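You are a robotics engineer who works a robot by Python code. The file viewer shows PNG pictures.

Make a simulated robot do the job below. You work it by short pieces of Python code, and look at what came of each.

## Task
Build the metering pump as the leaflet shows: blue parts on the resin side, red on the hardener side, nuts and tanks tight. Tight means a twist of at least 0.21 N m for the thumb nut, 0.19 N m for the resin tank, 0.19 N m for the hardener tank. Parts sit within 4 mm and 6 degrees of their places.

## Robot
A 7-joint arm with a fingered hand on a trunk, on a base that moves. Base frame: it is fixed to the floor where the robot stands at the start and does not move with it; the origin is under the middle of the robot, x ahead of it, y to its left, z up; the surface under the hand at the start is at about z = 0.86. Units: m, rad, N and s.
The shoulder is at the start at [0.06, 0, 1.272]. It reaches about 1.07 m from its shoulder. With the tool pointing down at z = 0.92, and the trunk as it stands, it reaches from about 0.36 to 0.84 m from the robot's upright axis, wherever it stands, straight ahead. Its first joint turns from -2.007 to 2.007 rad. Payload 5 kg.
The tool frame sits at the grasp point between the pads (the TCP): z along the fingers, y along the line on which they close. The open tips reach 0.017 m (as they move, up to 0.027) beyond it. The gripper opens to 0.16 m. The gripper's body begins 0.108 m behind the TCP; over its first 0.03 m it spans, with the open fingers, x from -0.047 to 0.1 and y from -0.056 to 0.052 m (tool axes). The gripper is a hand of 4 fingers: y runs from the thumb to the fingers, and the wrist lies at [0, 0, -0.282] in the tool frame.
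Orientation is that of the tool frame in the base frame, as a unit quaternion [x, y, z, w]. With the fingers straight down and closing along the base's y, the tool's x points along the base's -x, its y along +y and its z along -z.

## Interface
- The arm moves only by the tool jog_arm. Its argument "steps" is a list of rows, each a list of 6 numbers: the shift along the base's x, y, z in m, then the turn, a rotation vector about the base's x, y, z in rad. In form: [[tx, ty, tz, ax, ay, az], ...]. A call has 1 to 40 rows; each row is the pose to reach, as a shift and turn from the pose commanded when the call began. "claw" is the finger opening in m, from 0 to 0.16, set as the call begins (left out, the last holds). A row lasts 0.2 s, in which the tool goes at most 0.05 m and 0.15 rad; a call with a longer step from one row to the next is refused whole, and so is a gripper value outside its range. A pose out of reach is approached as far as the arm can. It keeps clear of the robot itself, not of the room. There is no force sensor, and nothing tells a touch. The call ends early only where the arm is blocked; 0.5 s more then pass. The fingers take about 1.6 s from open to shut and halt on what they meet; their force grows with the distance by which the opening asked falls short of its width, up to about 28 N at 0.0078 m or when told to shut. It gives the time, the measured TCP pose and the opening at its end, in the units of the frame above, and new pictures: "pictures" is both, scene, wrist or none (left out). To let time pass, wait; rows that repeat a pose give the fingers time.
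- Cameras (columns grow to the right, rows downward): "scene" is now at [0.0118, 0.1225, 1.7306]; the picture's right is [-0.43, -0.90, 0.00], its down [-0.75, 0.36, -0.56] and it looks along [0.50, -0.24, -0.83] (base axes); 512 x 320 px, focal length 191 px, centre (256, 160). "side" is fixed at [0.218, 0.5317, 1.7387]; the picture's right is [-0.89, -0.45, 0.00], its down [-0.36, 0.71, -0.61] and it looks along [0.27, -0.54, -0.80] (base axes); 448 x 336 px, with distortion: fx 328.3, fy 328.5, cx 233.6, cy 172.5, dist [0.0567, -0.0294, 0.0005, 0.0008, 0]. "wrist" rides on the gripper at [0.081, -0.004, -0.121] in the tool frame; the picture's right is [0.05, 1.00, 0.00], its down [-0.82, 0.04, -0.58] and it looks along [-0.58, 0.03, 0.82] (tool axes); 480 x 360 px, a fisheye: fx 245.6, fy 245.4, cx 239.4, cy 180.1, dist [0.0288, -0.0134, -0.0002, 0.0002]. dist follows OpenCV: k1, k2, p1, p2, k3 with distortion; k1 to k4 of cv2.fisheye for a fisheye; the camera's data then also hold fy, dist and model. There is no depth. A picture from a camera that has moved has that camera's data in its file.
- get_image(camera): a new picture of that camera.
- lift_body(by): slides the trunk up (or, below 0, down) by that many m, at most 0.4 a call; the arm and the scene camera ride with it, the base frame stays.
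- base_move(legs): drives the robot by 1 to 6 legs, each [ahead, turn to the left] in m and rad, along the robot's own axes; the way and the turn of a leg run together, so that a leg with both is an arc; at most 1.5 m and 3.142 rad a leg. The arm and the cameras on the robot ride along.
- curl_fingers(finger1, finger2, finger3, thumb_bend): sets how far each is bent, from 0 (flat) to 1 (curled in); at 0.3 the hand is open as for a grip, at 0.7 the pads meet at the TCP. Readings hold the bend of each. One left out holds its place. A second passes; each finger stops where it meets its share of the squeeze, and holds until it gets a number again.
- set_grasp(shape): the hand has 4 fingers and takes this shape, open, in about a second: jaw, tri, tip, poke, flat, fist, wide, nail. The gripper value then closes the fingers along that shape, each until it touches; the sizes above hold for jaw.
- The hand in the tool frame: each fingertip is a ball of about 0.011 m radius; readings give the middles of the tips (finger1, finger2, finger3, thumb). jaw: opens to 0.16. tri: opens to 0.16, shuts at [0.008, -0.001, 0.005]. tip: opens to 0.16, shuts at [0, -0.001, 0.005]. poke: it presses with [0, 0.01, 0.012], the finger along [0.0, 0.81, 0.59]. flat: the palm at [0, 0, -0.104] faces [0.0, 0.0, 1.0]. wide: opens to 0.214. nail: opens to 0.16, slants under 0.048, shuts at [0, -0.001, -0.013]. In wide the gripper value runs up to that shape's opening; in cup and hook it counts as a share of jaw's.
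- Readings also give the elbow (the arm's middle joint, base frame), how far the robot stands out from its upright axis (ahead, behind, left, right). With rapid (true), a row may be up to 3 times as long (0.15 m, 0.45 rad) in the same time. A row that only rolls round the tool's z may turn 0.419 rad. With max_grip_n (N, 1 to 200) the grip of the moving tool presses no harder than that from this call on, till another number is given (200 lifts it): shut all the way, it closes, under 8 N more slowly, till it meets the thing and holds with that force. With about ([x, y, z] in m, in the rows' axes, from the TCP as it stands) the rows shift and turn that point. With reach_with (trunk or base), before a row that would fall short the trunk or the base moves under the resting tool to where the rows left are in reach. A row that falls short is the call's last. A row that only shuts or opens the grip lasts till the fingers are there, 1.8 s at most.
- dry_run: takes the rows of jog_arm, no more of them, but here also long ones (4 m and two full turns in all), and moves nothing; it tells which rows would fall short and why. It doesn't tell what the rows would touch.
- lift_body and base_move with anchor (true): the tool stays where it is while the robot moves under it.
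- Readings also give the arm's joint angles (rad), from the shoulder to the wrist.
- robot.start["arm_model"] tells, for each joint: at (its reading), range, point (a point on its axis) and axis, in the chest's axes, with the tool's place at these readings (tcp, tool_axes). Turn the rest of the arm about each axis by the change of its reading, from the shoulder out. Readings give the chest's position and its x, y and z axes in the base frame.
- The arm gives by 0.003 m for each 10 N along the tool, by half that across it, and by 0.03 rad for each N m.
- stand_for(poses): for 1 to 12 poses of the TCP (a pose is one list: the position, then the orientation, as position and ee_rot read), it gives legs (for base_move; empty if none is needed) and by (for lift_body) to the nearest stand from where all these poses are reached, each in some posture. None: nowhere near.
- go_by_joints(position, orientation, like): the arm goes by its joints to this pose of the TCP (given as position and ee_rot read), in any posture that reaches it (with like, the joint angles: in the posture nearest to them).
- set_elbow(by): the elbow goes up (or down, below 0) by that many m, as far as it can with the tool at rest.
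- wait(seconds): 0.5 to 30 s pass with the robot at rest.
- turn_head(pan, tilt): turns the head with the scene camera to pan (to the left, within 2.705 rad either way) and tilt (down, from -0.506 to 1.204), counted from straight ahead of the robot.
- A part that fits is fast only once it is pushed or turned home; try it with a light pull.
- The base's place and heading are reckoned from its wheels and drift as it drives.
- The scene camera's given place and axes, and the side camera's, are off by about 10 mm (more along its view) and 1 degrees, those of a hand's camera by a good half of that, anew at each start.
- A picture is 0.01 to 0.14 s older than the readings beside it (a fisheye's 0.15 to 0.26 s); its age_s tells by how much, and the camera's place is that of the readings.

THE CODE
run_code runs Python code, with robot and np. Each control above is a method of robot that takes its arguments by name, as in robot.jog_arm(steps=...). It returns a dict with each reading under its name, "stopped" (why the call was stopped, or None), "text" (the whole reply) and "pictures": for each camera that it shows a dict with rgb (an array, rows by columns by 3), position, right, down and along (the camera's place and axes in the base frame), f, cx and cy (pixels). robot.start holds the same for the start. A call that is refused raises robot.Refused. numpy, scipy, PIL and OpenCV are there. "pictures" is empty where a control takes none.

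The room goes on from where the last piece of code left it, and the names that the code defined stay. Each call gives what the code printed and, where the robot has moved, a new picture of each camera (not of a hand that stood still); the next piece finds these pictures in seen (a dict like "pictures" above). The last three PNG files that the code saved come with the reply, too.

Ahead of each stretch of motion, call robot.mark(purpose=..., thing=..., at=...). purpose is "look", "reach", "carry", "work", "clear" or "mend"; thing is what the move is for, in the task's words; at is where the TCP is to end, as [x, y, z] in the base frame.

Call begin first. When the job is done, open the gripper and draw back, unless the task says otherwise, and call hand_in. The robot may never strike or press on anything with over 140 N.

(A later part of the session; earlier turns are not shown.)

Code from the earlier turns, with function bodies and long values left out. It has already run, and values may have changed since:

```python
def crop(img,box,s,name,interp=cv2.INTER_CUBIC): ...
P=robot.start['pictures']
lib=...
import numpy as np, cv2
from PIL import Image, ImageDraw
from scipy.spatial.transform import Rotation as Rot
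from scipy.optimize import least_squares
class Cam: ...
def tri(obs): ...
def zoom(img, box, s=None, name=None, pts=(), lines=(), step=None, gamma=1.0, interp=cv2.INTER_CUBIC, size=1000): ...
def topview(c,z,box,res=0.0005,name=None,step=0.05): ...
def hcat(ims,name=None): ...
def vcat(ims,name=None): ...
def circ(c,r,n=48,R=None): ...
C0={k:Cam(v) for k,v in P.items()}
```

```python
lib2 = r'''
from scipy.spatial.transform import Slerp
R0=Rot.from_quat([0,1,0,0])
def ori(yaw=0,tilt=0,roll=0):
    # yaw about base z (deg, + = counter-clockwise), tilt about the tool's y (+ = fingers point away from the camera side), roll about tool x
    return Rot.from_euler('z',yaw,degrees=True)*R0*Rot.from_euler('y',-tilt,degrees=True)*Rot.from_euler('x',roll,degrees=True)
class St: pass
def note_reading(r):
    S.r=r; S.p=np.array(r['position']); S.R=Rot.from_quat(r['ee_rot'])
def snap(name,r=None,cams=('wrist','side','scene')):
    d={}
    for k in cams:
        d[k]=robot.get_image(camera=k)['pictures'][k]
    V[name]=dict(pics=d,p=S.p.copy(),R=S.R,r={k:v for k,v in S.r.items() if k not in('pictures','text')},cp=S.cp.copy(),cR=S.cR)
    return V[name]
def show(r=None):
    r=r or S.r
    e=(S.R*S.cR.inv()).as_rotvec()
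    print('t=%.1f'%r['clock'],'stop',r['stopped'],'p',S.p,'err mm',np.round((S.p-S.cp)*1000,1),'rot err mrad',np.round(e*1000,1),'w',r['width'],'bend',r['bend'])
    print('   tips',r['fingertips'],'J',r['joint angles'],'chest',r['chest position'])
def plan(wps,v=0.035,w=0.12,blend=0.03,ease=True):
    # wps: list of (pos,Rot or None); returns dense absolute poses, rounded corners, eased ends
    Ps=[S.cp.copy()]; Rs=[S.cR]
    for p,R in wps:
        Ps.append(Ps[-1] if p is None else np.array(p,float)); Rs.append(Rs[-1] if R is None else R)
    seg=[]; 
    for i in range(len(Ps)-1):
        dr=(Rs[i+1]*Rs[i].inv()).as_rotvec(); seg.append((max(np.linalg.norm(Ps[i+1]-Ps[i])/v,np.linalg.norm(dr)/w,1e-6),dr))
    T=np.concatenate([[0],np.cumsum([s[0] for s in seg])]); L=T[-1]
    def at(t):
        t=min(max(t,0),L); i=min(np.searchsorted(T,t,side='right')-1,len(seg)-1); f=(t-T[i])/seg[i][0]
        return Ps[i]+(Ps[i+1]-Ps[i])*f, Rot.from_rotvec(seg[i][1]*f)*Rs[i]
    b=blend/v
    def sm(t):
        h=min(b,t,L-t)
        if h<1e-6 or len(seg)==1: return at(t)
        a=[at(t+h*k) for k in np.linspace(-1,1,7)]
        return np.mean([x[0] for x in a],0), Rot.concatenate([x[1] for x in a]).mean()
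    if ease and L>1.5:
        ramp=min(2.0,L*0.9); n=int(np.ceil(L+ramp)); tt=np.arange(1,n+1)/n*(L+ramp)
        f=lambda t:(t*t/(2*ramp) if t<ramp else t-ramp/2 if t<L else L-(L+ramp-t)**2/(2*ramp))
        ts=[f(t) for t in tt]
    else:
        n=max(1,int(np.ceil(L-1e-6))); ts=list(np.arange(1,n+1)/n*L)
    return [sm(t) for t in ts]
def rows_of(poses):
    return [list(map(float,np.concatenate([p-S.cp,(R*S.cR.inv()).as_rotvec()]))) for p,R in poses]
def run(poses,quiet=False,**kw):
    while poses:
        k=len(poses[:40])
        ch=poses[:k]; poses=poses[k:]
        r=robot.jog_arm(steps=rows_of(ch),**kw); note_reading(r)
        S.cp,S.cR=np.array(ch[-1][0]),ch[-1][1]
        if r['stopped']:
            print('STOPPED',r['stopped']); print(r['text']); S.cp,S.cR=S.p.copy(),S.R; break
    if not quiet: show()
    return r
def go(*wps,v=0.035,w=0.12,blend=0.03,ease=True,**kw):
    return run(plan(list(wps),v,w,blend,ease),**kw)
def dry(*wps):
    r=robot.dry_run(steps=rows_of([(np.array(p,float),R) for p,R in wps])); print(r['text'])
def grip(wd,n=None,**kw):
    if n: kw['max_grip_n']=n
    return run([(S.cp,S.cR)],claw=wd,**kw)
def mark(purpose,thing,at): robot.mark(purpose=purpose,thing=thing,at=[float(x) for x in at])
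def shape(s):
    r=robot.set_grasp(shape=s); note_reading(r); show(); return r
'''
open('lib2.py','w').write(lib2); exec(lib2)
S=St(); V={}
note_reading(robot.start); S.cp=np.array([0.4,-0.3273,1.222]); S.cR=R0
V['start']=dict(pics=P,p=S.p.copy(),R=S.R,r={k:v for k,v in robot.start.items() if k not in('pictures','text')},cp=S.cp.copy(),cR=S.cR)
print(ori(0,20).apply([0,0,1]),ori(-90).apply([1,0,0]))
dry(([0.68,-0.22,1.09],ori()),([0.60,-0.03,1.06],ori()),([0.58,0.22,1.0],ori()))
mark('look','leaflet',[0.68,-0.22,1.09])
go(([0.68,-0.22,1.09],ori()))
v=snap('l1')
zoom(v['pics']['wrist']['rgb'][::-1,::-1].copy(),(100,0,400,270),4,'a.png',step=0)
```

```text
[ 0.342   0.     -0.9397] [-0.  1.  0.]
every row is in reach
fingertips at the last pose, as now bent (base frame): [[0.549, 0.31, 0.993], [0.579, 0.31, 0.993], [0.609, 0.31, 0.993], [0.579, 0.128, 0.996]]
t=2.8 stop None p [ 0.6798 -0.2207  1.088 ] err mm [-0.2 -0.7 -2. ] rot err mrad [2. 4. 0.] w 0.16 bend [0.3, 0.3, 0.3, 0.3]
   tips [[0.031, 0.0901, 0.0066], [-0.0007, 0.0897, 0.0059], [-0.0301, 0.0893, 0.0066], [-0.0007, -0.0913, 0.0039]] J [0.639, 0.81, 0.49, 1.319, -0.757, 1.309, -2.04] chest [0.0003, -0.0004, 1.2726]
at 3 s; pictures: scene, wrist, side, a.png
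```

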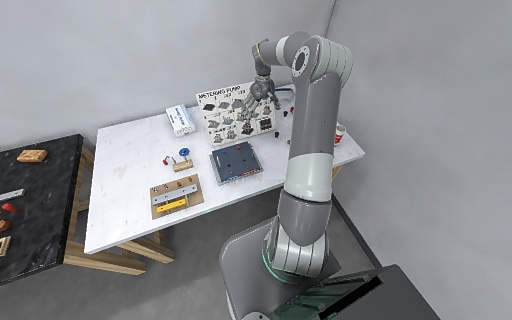

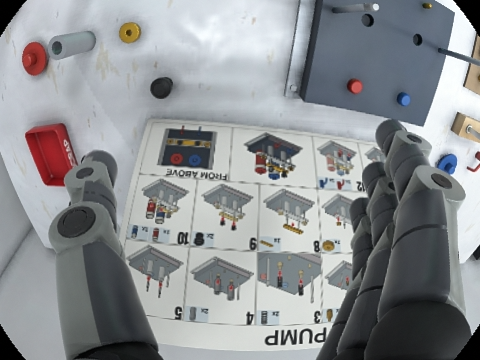

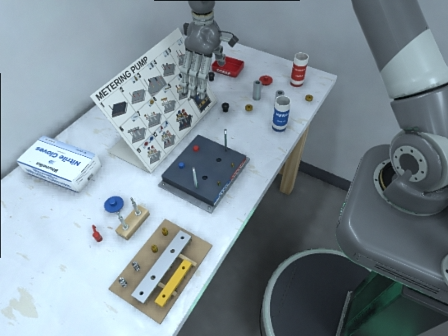

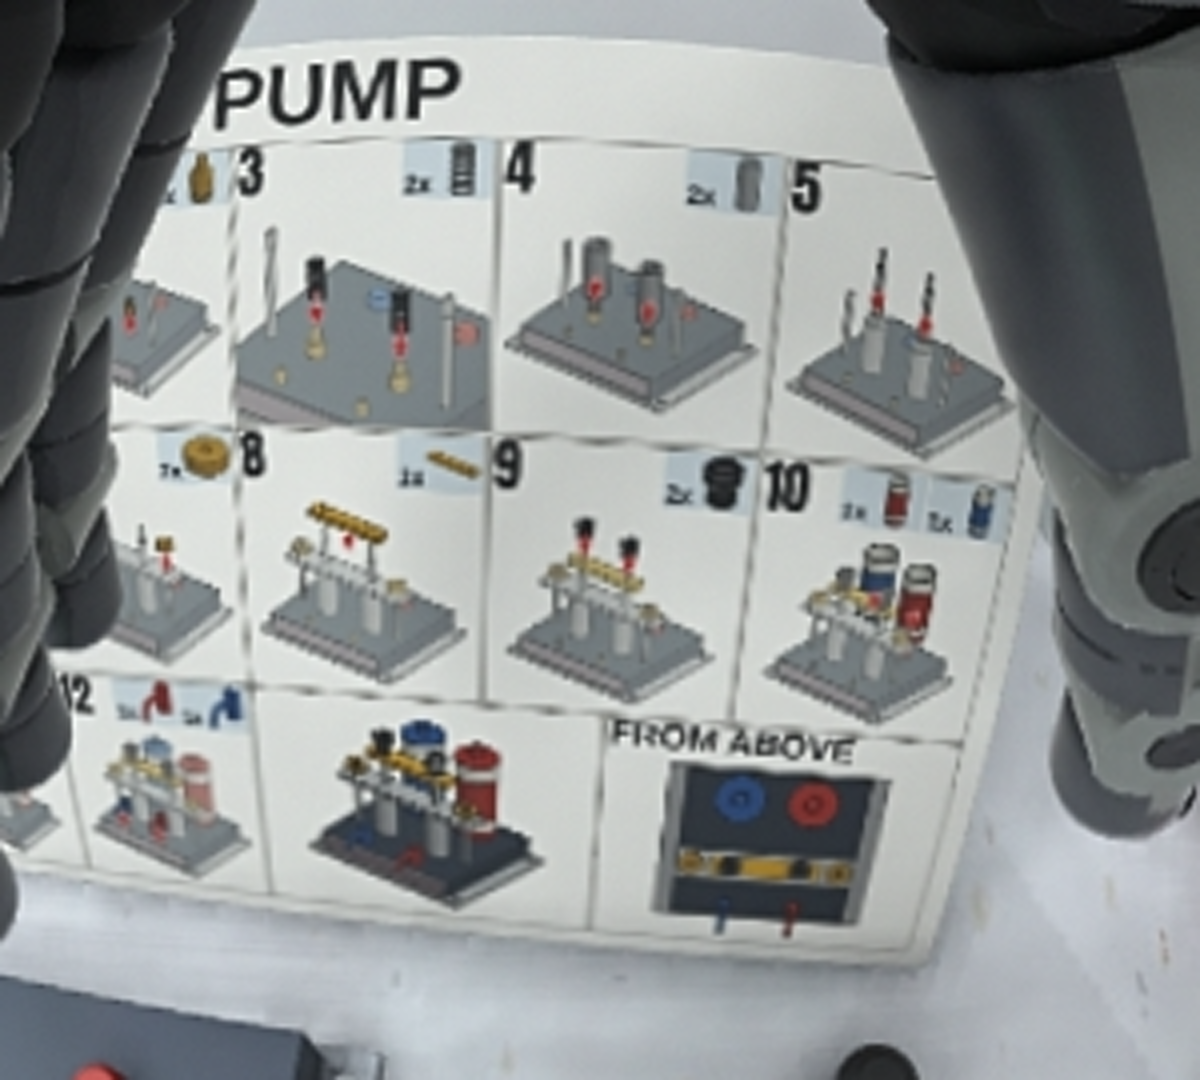

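```python
zoom(v['pics']['side']['rgb'],(160,20,350,150),6,'a.png',step=0)
zoom(v['pics']['wrist']['rgb'],(280,0,480,200),6,'b.png',step=0)
zoom(v['pics']['scene']['rgb'],(150,60,380,200),5,'c.png',step=0)
```

```text
at 3 s; pictures: a.png, b.png, c.png
```

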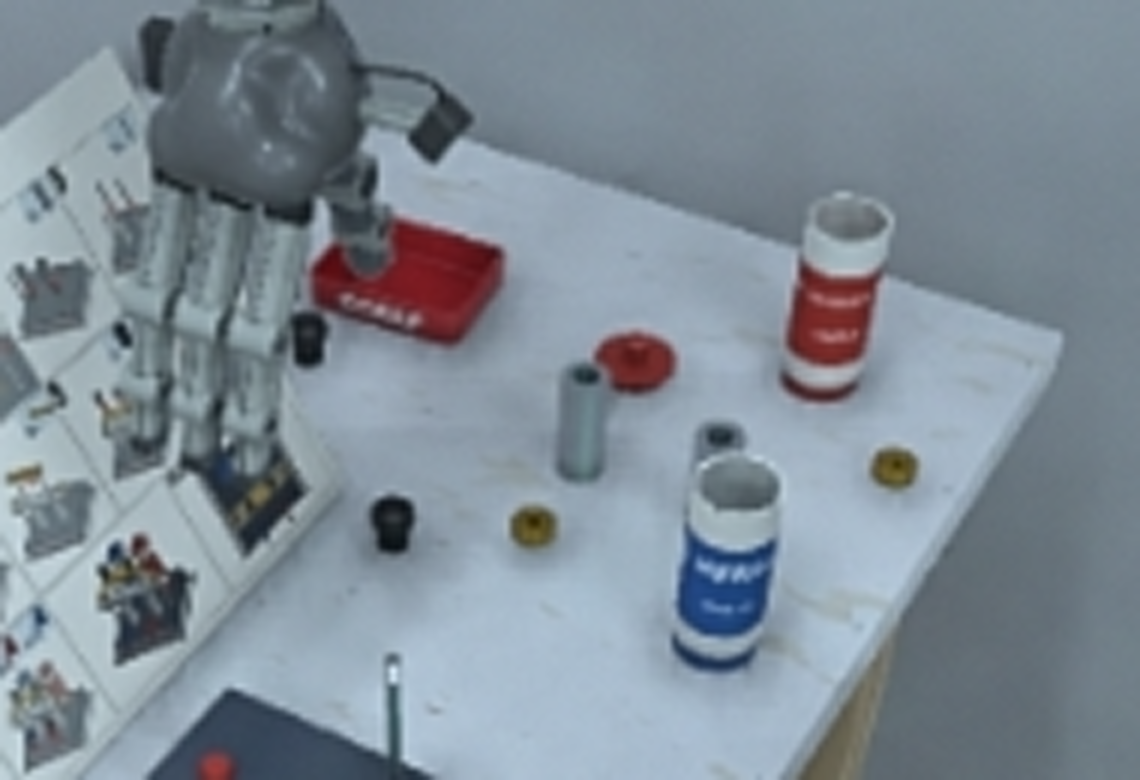

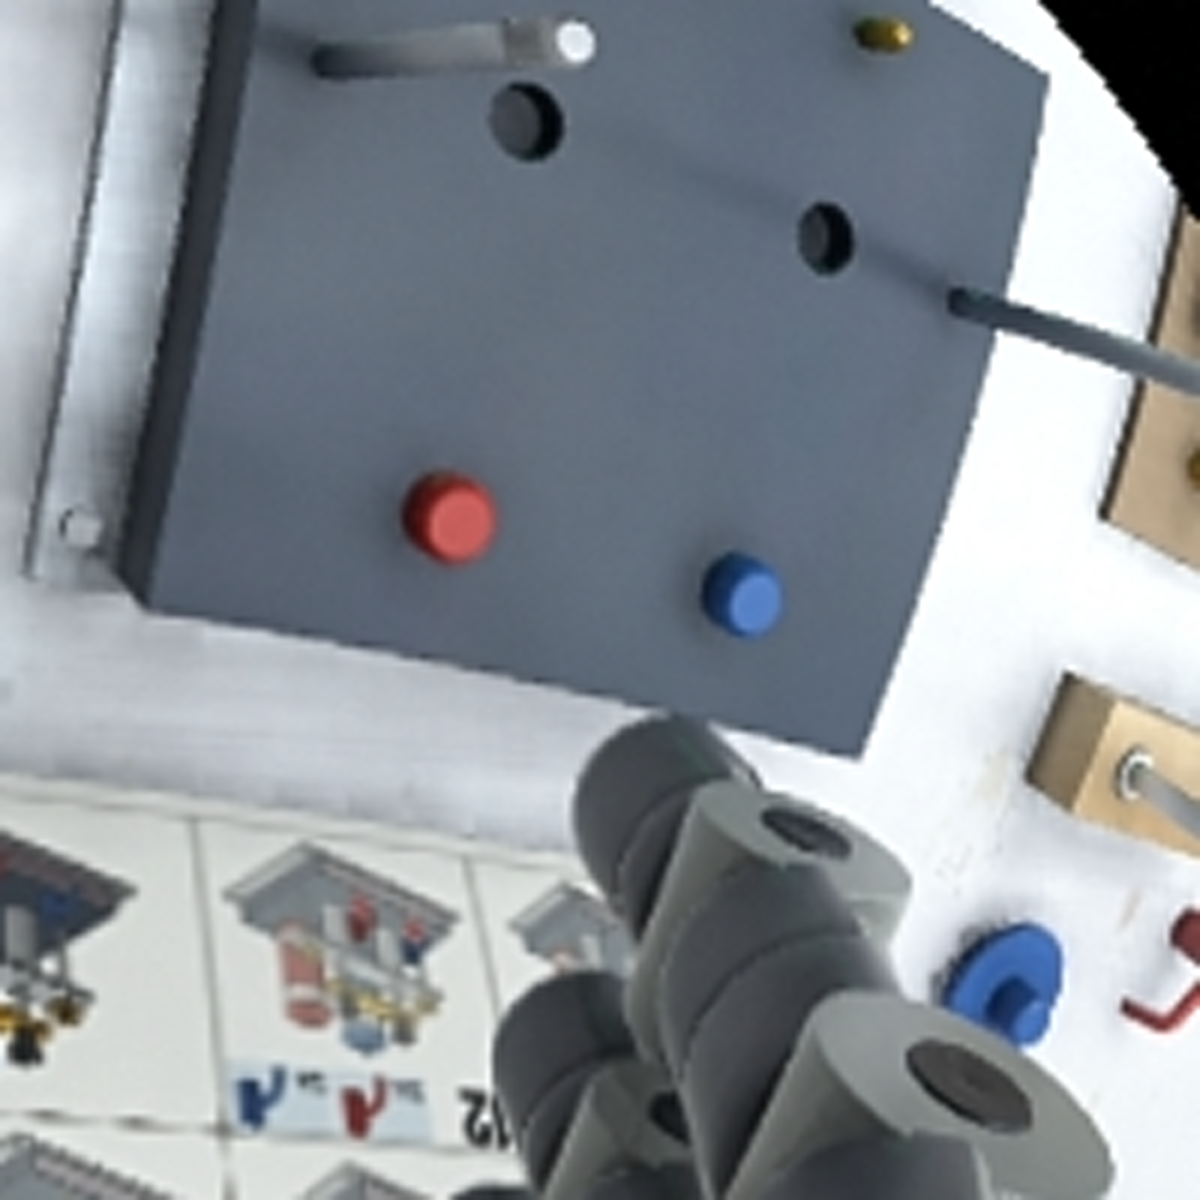

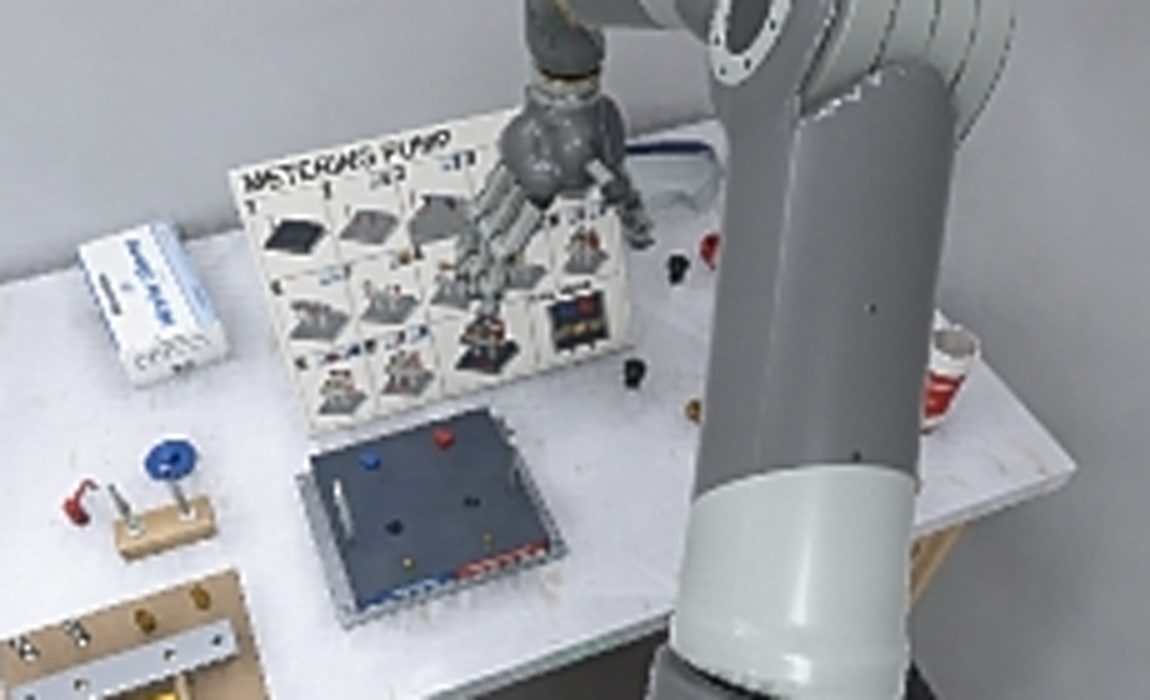

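```python
mark('look','leaflet and pump base',[0.59,-0.02,1.06])
go(([0.59,-0.02,1.06],ori()))
v=snap('l2')
zoom(v['pics']['wrist']['rgb'][::-1,::-1].copy(),(130,0,380,200),5,'a.png',step=0)
zoom(v['pics']['wrist']['rgb'],(110,0,340,190),5,'b.png')
```

```text
t=5.1 stop None p [ 0.589  -0.0218  1.0592] err mm [-1.  -1.8 -0.8] rot err mrad [-2.  2.  0.] w 0.16 bend [0.3, 0.3, 0.3, 0.3]
   tips [[0.031, 0.0901, 0.0066], [-0.0007, 0.0897, 0.0059], [-0.0301, 0.0893, 0.0066], [-0.0007, -0.0913, 0.0039]] J [0.497, 0.578, 0.578, 1.847, -0.675, 0.979, -1.543] chest [-0.0006, 0.0007, 1.2711]
at 5 s; pictures: scene, wrist, side, a.png, b.png
```

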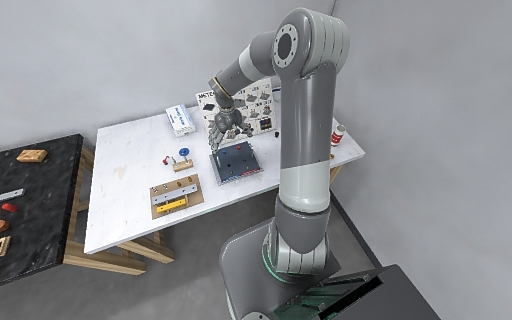

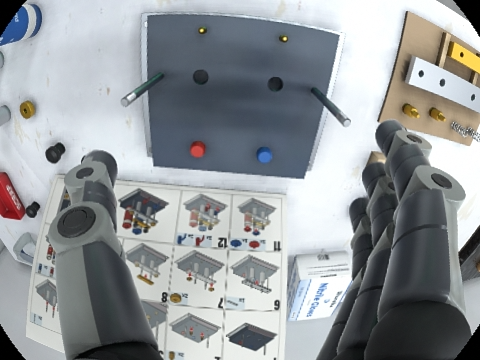

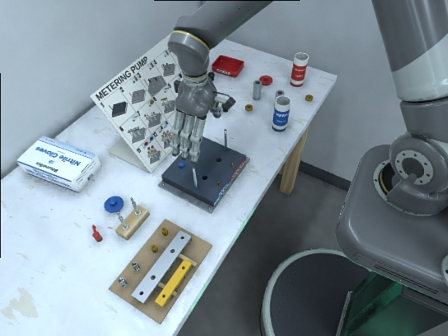

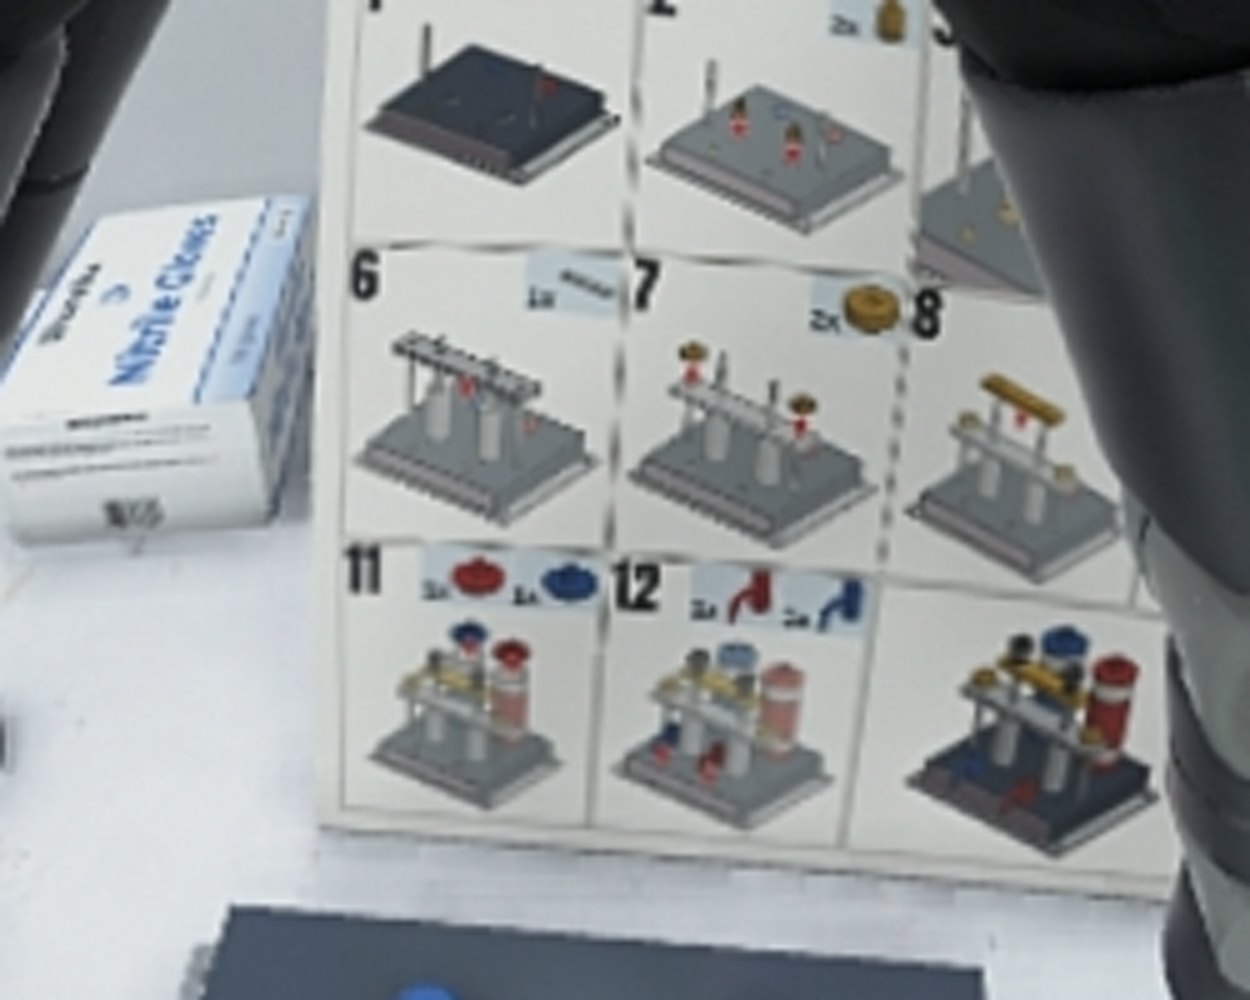

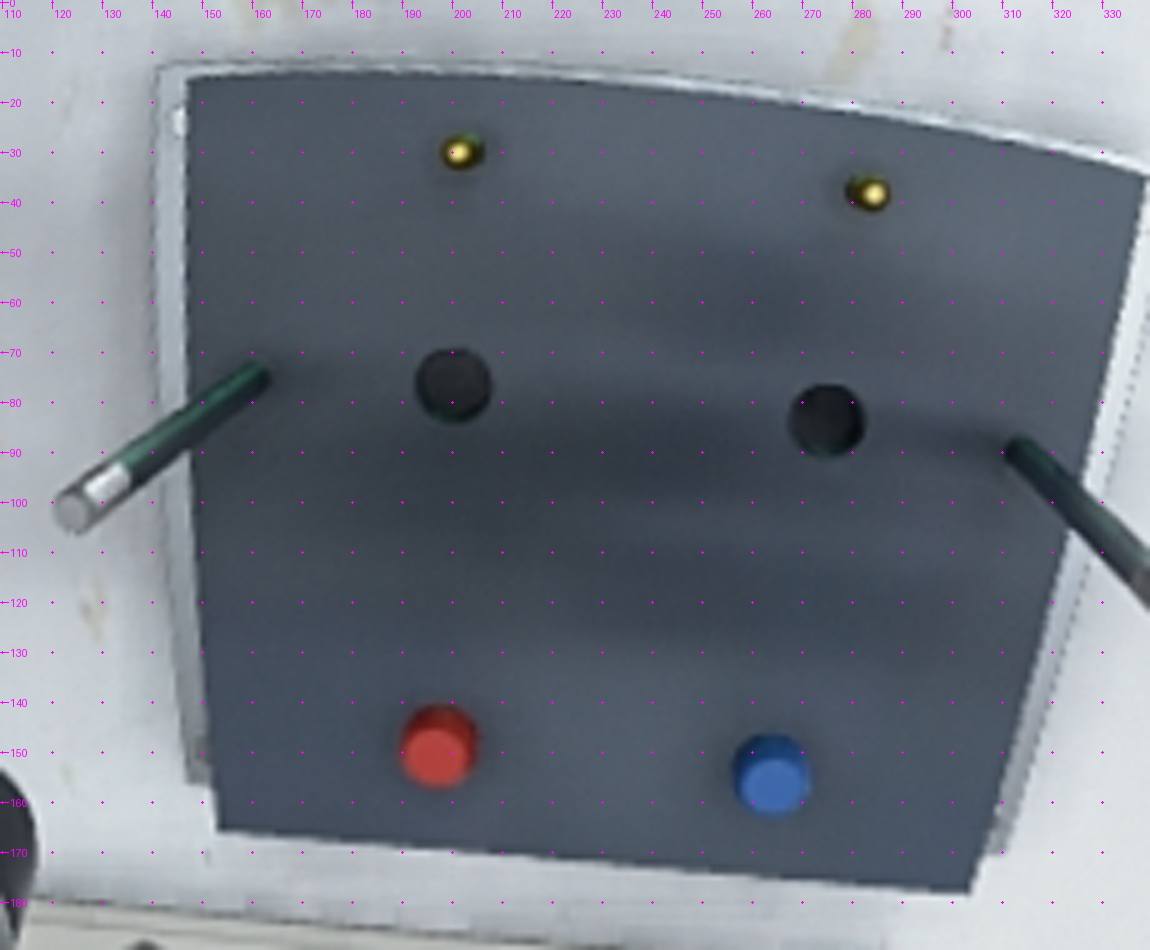

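```python
W=lambda n:Cam(V[n]['pics']['wrist'])
zoom(W('l1'),(280,0,480,135),6,'a.png')
zoom(W('l2'),(290,0,480,160),6,'b.png')
zoom(W('start'),(295,110,390,210),11,'c.png')
for n in V: 
    c=W(n); print(n,V[n]['R'].inv().apply(c.pos-V[n]['p']),(V[n]['R'].inv().as_matrix()@c.R).T, V[n]['r']['ee_rot'])
```

```text
start [ 0.0823 -0.0027 -0.1214] [[ 0.0507  0.9987  0.    ]
 [-0.816   0.0414 -0.5766]
 [-0.5759  0.0292  0.817 ]] [0.0, 1.0, 0.0, 0.0]
l1 [ 0.0826 -0.0036 -0.1208] [[ 0.0503  0.9987  0.0024]
 [-0.8158  0.0425 -0.5768]
 [-0.5761  0.0271  0.8169]] [0.0, 1.0, 0.001, -0.002]
l2 [ 0.0822 -0.0034 -0.1218] [[ 0.0511  0.9987 -0.0016]
 [-0.8134  0.0407 -0.5803]
 [-0.5795  0.031   0.8144]] [0.0, 1.0, -0.001, -0.001]
at 5 s; pictures: a.png, b.png, c.png
```

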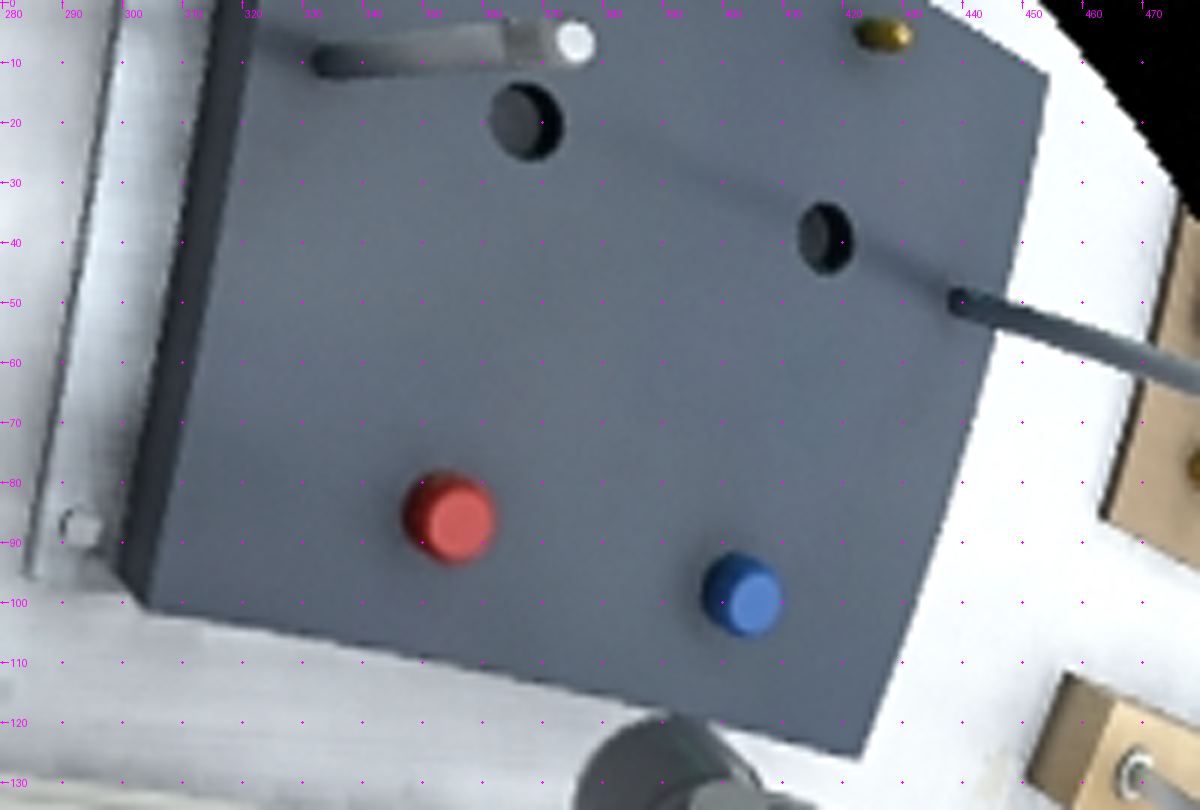

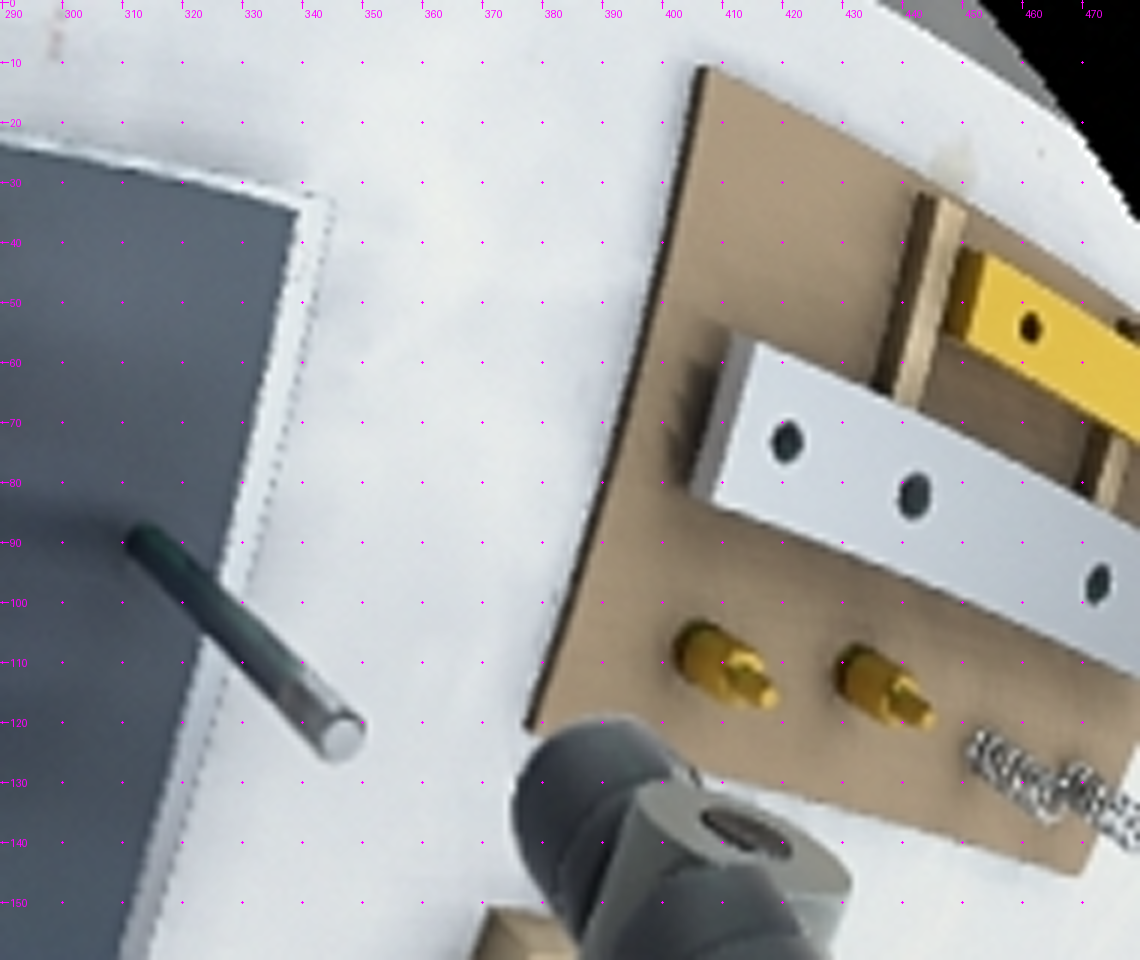

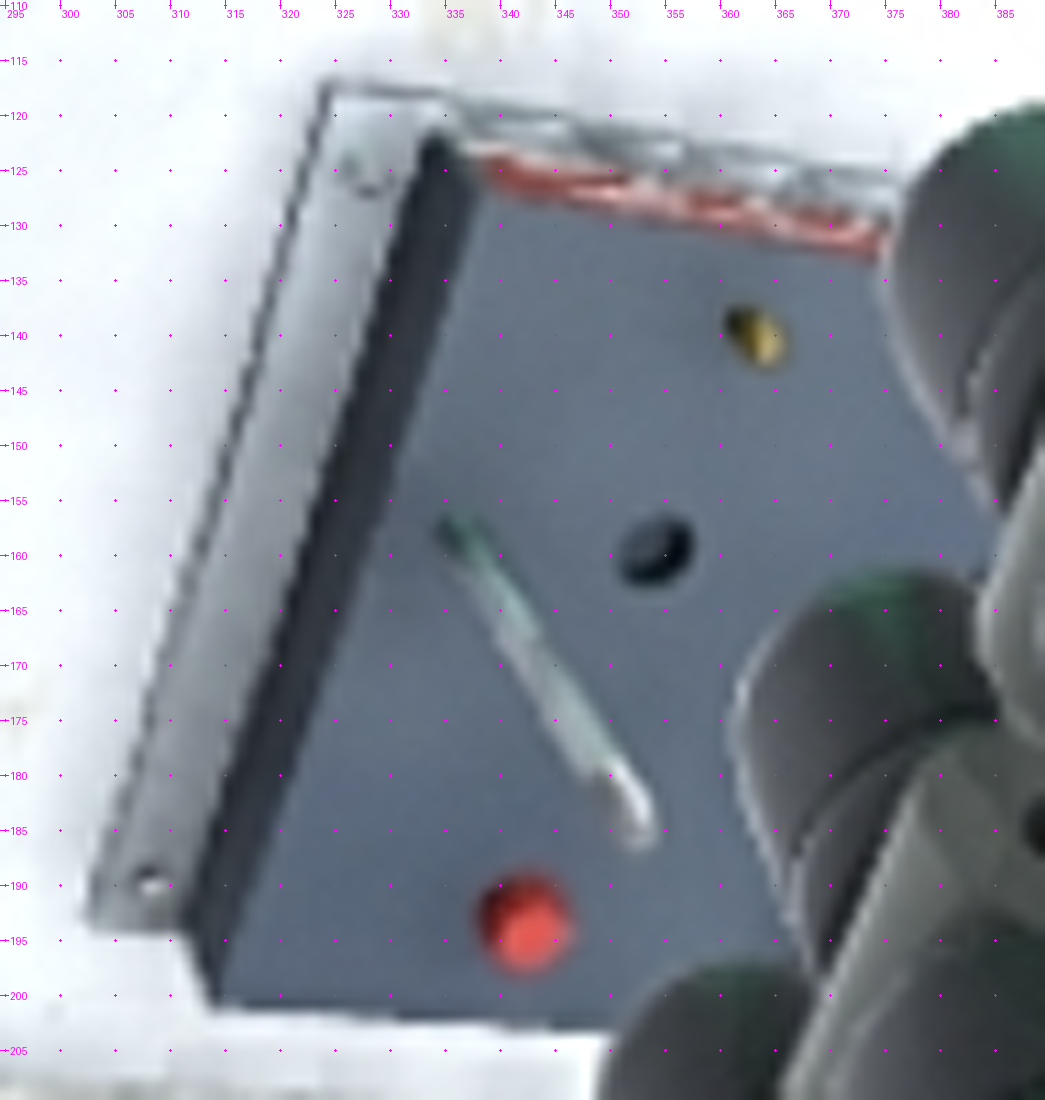

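```python
OBS={
'l2':dict(hR=(200.3,76.6),hB=(275.0,83.8),pR=(196.8,150.6),pB=(264.4,156.6),nR=(201.2,30.0),nB=(284.2,38.2),sR=(124.4,102.0),sB=(346.4,122.6),cFR=(146.8,15.2),cFB=(339.6,34.4),cBR=(153.2,165.4),cBB=(303.6,178.4),kF=(407.8,10.6),kB=(378.6,120.8),b1=(420.8,73.1),b2=(441.9,82.3),b3=(472.6,96.8),y1=(461.4,54.3)),
'l1':dict(hR=(367.3,19.9),hB=(417.3,39.3),pR=(355.9,86.8),pB=(405.3,99.4),sR=(375.3,6.6),nB=(430.1,5.4),cFB=(454.4,12.1),cBR=(304.3,100.9),cBB=(423.1,126.1),kB=(464.3,86.3)),
'start':dict(hR=(354.3,159.8),pR=(343.0,195.0),sR=(352.7,185.5),nR=(364.4,141.6),cBR=(313.9,201.3))}
for k in OBS['l2']:
    o=[(W(n),OBS[n][k]) for n in OBS if k in OBS[n]]
    if len(o)>1: print(k,*tri(o))
c=W('l2'); print('valve feet',c.atz([(406.5,107.5),(433.5,111.5)],0.863))
mark('reach','valve',[0.585,0.235,0.95])
shape('tip')
go(([0.585,0.10,1.05],ori()),([0.585,0.235,0.96],ori()),claw=0.04)
v=snap('v1')
zoom(W('v1'),(100,0,400,260),4,'a.png')
zoom(v['pics']['side']['rgb'],(70,100,270,330),5,'b.png',step=0)
```

```text
hR [ 0.5626 -0.0663  0.9023] [[-0.1, -1.1], [0.8, 0.8], [-1.7, 0.7]]
hB [0.5674 0.0182 0.9013] [[-0.4, -1.0], [0.3, 1.2]]
pR [ 0.6525 -0.071   0.9137] [[-0.3, -1.2], [1.1, 1.0], [-1.5, 0.3]]
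pB [0.657  0.0133 0.913 ] [[-0.6, -1.5], [0.6, 1.6]]
nR [ 0.51   -0.063   0.9178] [[0.4, -0.7], [-1.0, 1.2]]
nB [0.514  0.0212 0.9144] [[-0.2, -0.7], [0.1, 1.0]]
sR [ 0.5607 -0.1128  1.0042] [[-0.3, -1.4], [0.8, 1.1], [-1.8, 0.9]]
cFB [0.4999 0.0872 0.8979] [[-0.2, -0.8], [0.1, 1.1]]
cBR [ 0.6826 -0.1351  0.9044] [[-0.3, -1.1], [0.8, 0.7], [-1.2, 0.6]]
cBB [0.6942 0.0741 0.9036] [[-0.5, -1.2], [0.6, 1.3]]
kB [0.6101 0.1883 0.8654] [[-0.3, -0.7], [0.3, 0.9]]
valve feet [[0.5825 0.236  0.863 ]
 [0.5784 0.297  0.863 ]]
t=6.0 stop None p [ 0.5892 -0.022   1.0591] err mm [-0.8 -2.  -0.9] rot err mrad [0. 2. 0.] w 0.16 bend [0.03, 0.3, 0.03, 0.25]
   tips [[0.0301, 0.1211, -0.0116], [-0.0007, 0.0897, 0.0059], [-0.0308, 0.1213, -0.0122], [-0.0002, -0.0937, 0.0042]] J [0.499, 0.579, 0.579, 1.845, -0.674, 0.979, -1.545] chest [-0.0005, 0.0006, 1.2711]
t=8.6 stop None p [0.5851 0.2358 0.9606] err mm [0.1 0.8 0.6] rot err mrad [-2.  2. -2.] w 0.0392 bend [0.05, 0.64, 0.05, 0.58]
   tips [[0.0297, 0.1203, -0.01], [0.0001, 0.0224, 0.0049], [-0.0306, 0.1198, -0.0105], [-0.0003, -0.0341, 0.0029]] J [-0.044, 0.84, 0.513, 1.691, -0.792, 0.888, -0.976] chest [-0.0005, 0.0006, 1.2714]
at 9 s; pictures: scene, wrist, side, a.png, b.png
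```

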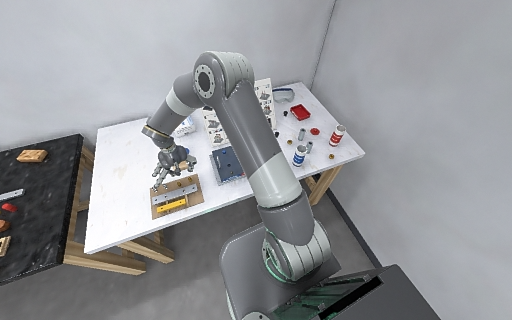

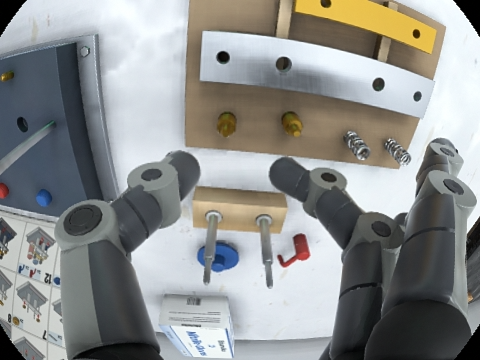

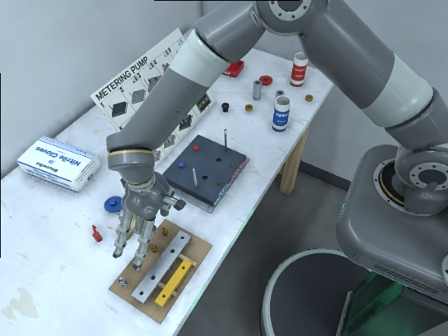

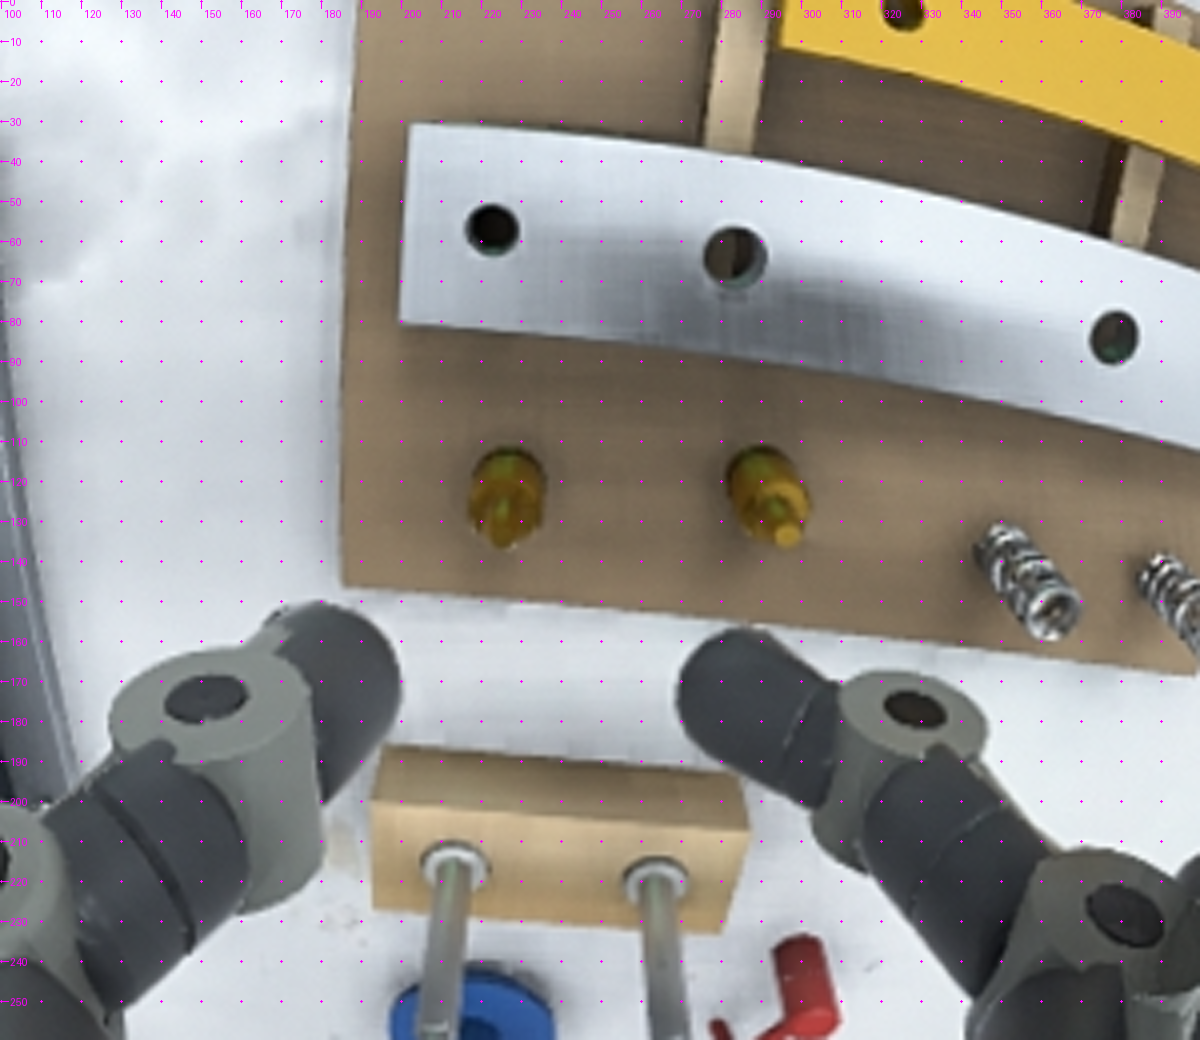

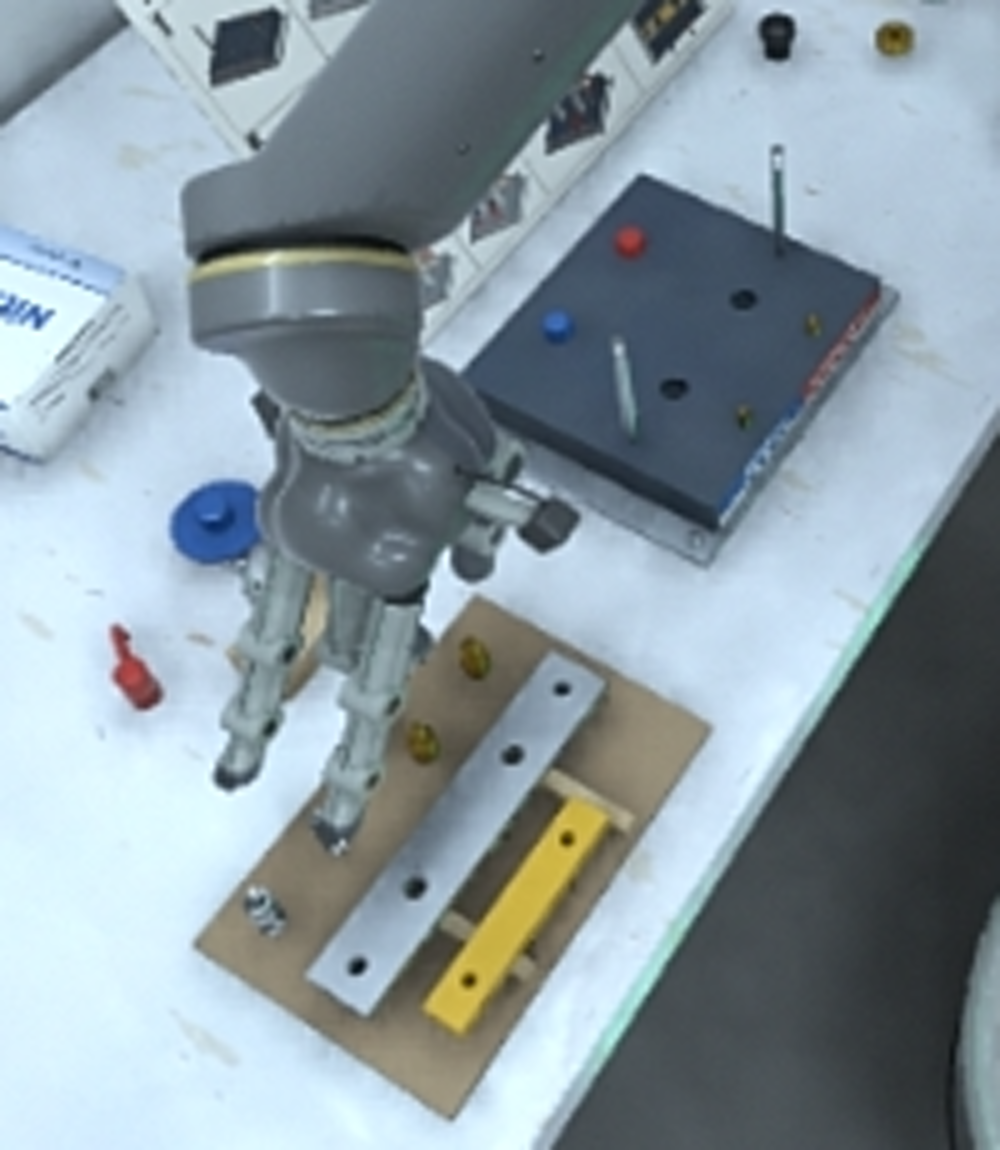

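```python
zoom(W('v1'),(180,90,420,190),5,'a.png')
zoom(W('v1'),(0,20,130,230),5,'b.png')
zoom(W('v1'),(180,170,330,300),8,'c.png')
```

```text
at 9 s; pictures: a.png, b.png, c.png
```

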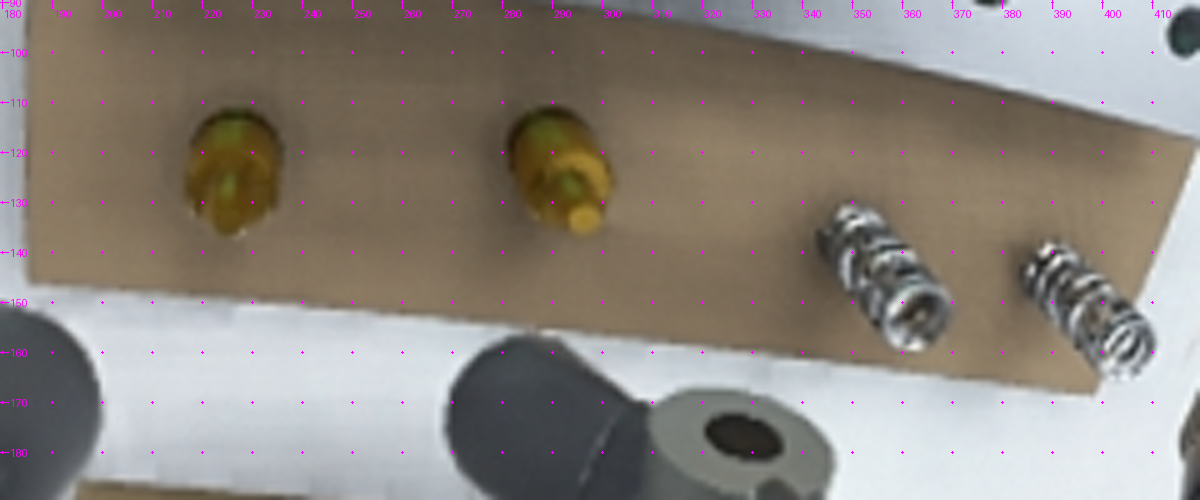

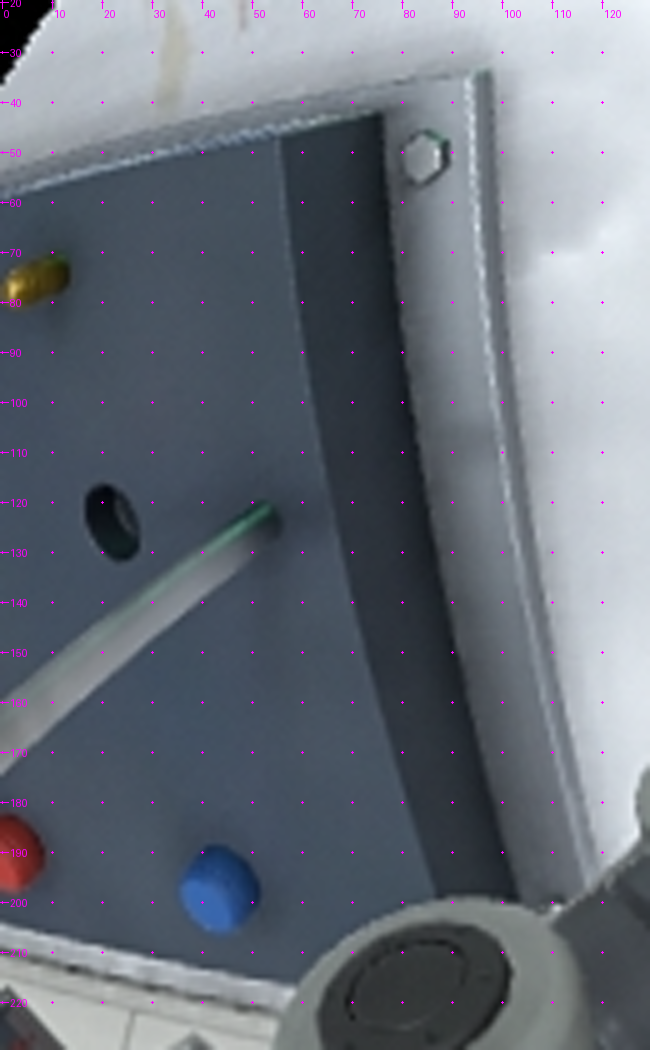

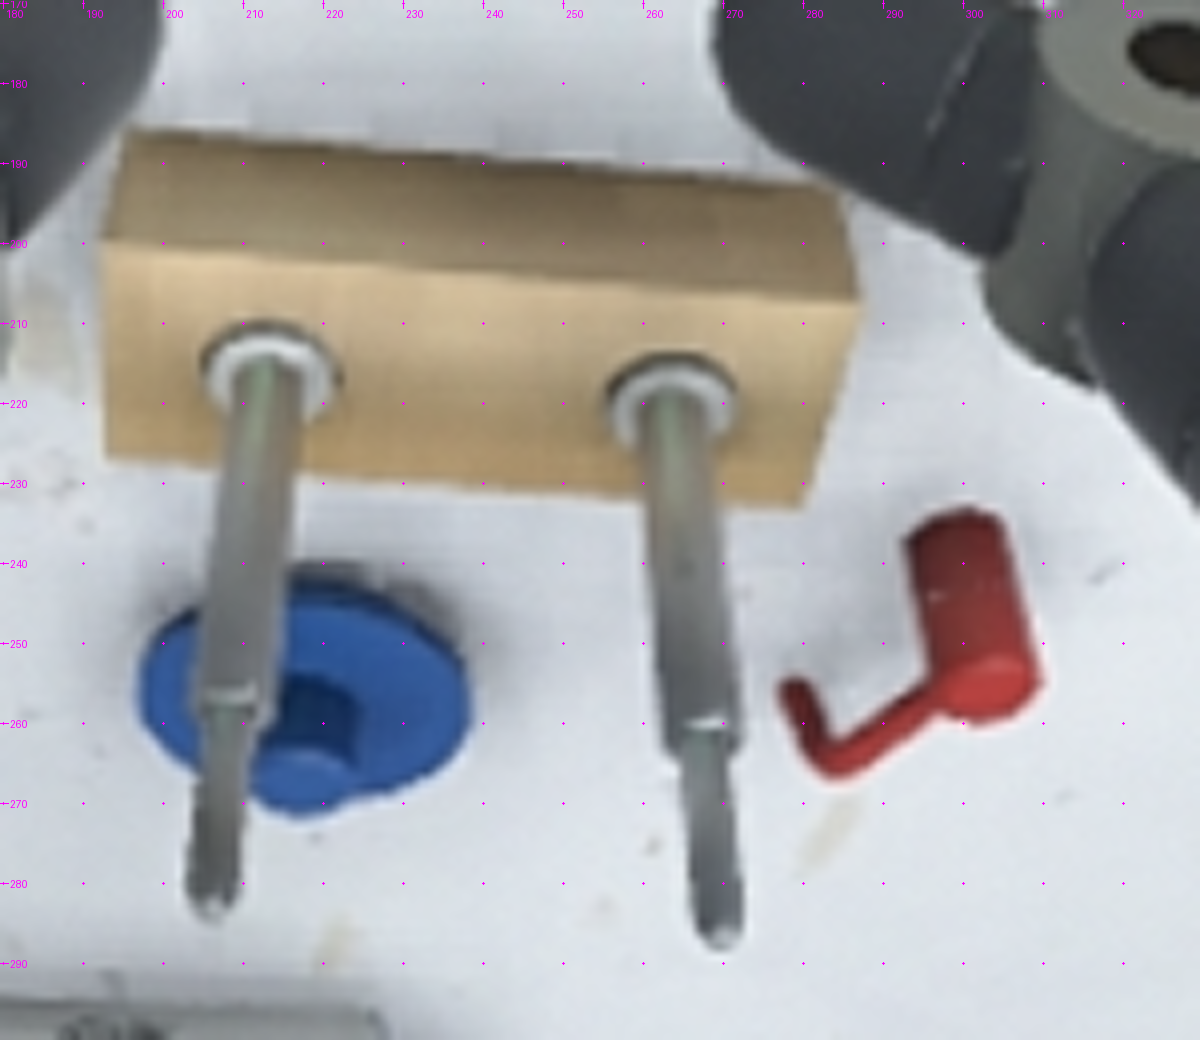

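```python
zoom(W('v1'),(270,0,460,130),6,'a.png')
hcat([zoom(W('v1'),(210,105,245,145),14),zoom(W('v1'),(275,105,310,145),14)],'b.png')
zoom(W('l2'),(395,95,480,150),14,'c.png')
```

```text
at 9 s; pictures: a.png, b.png, c.png
```

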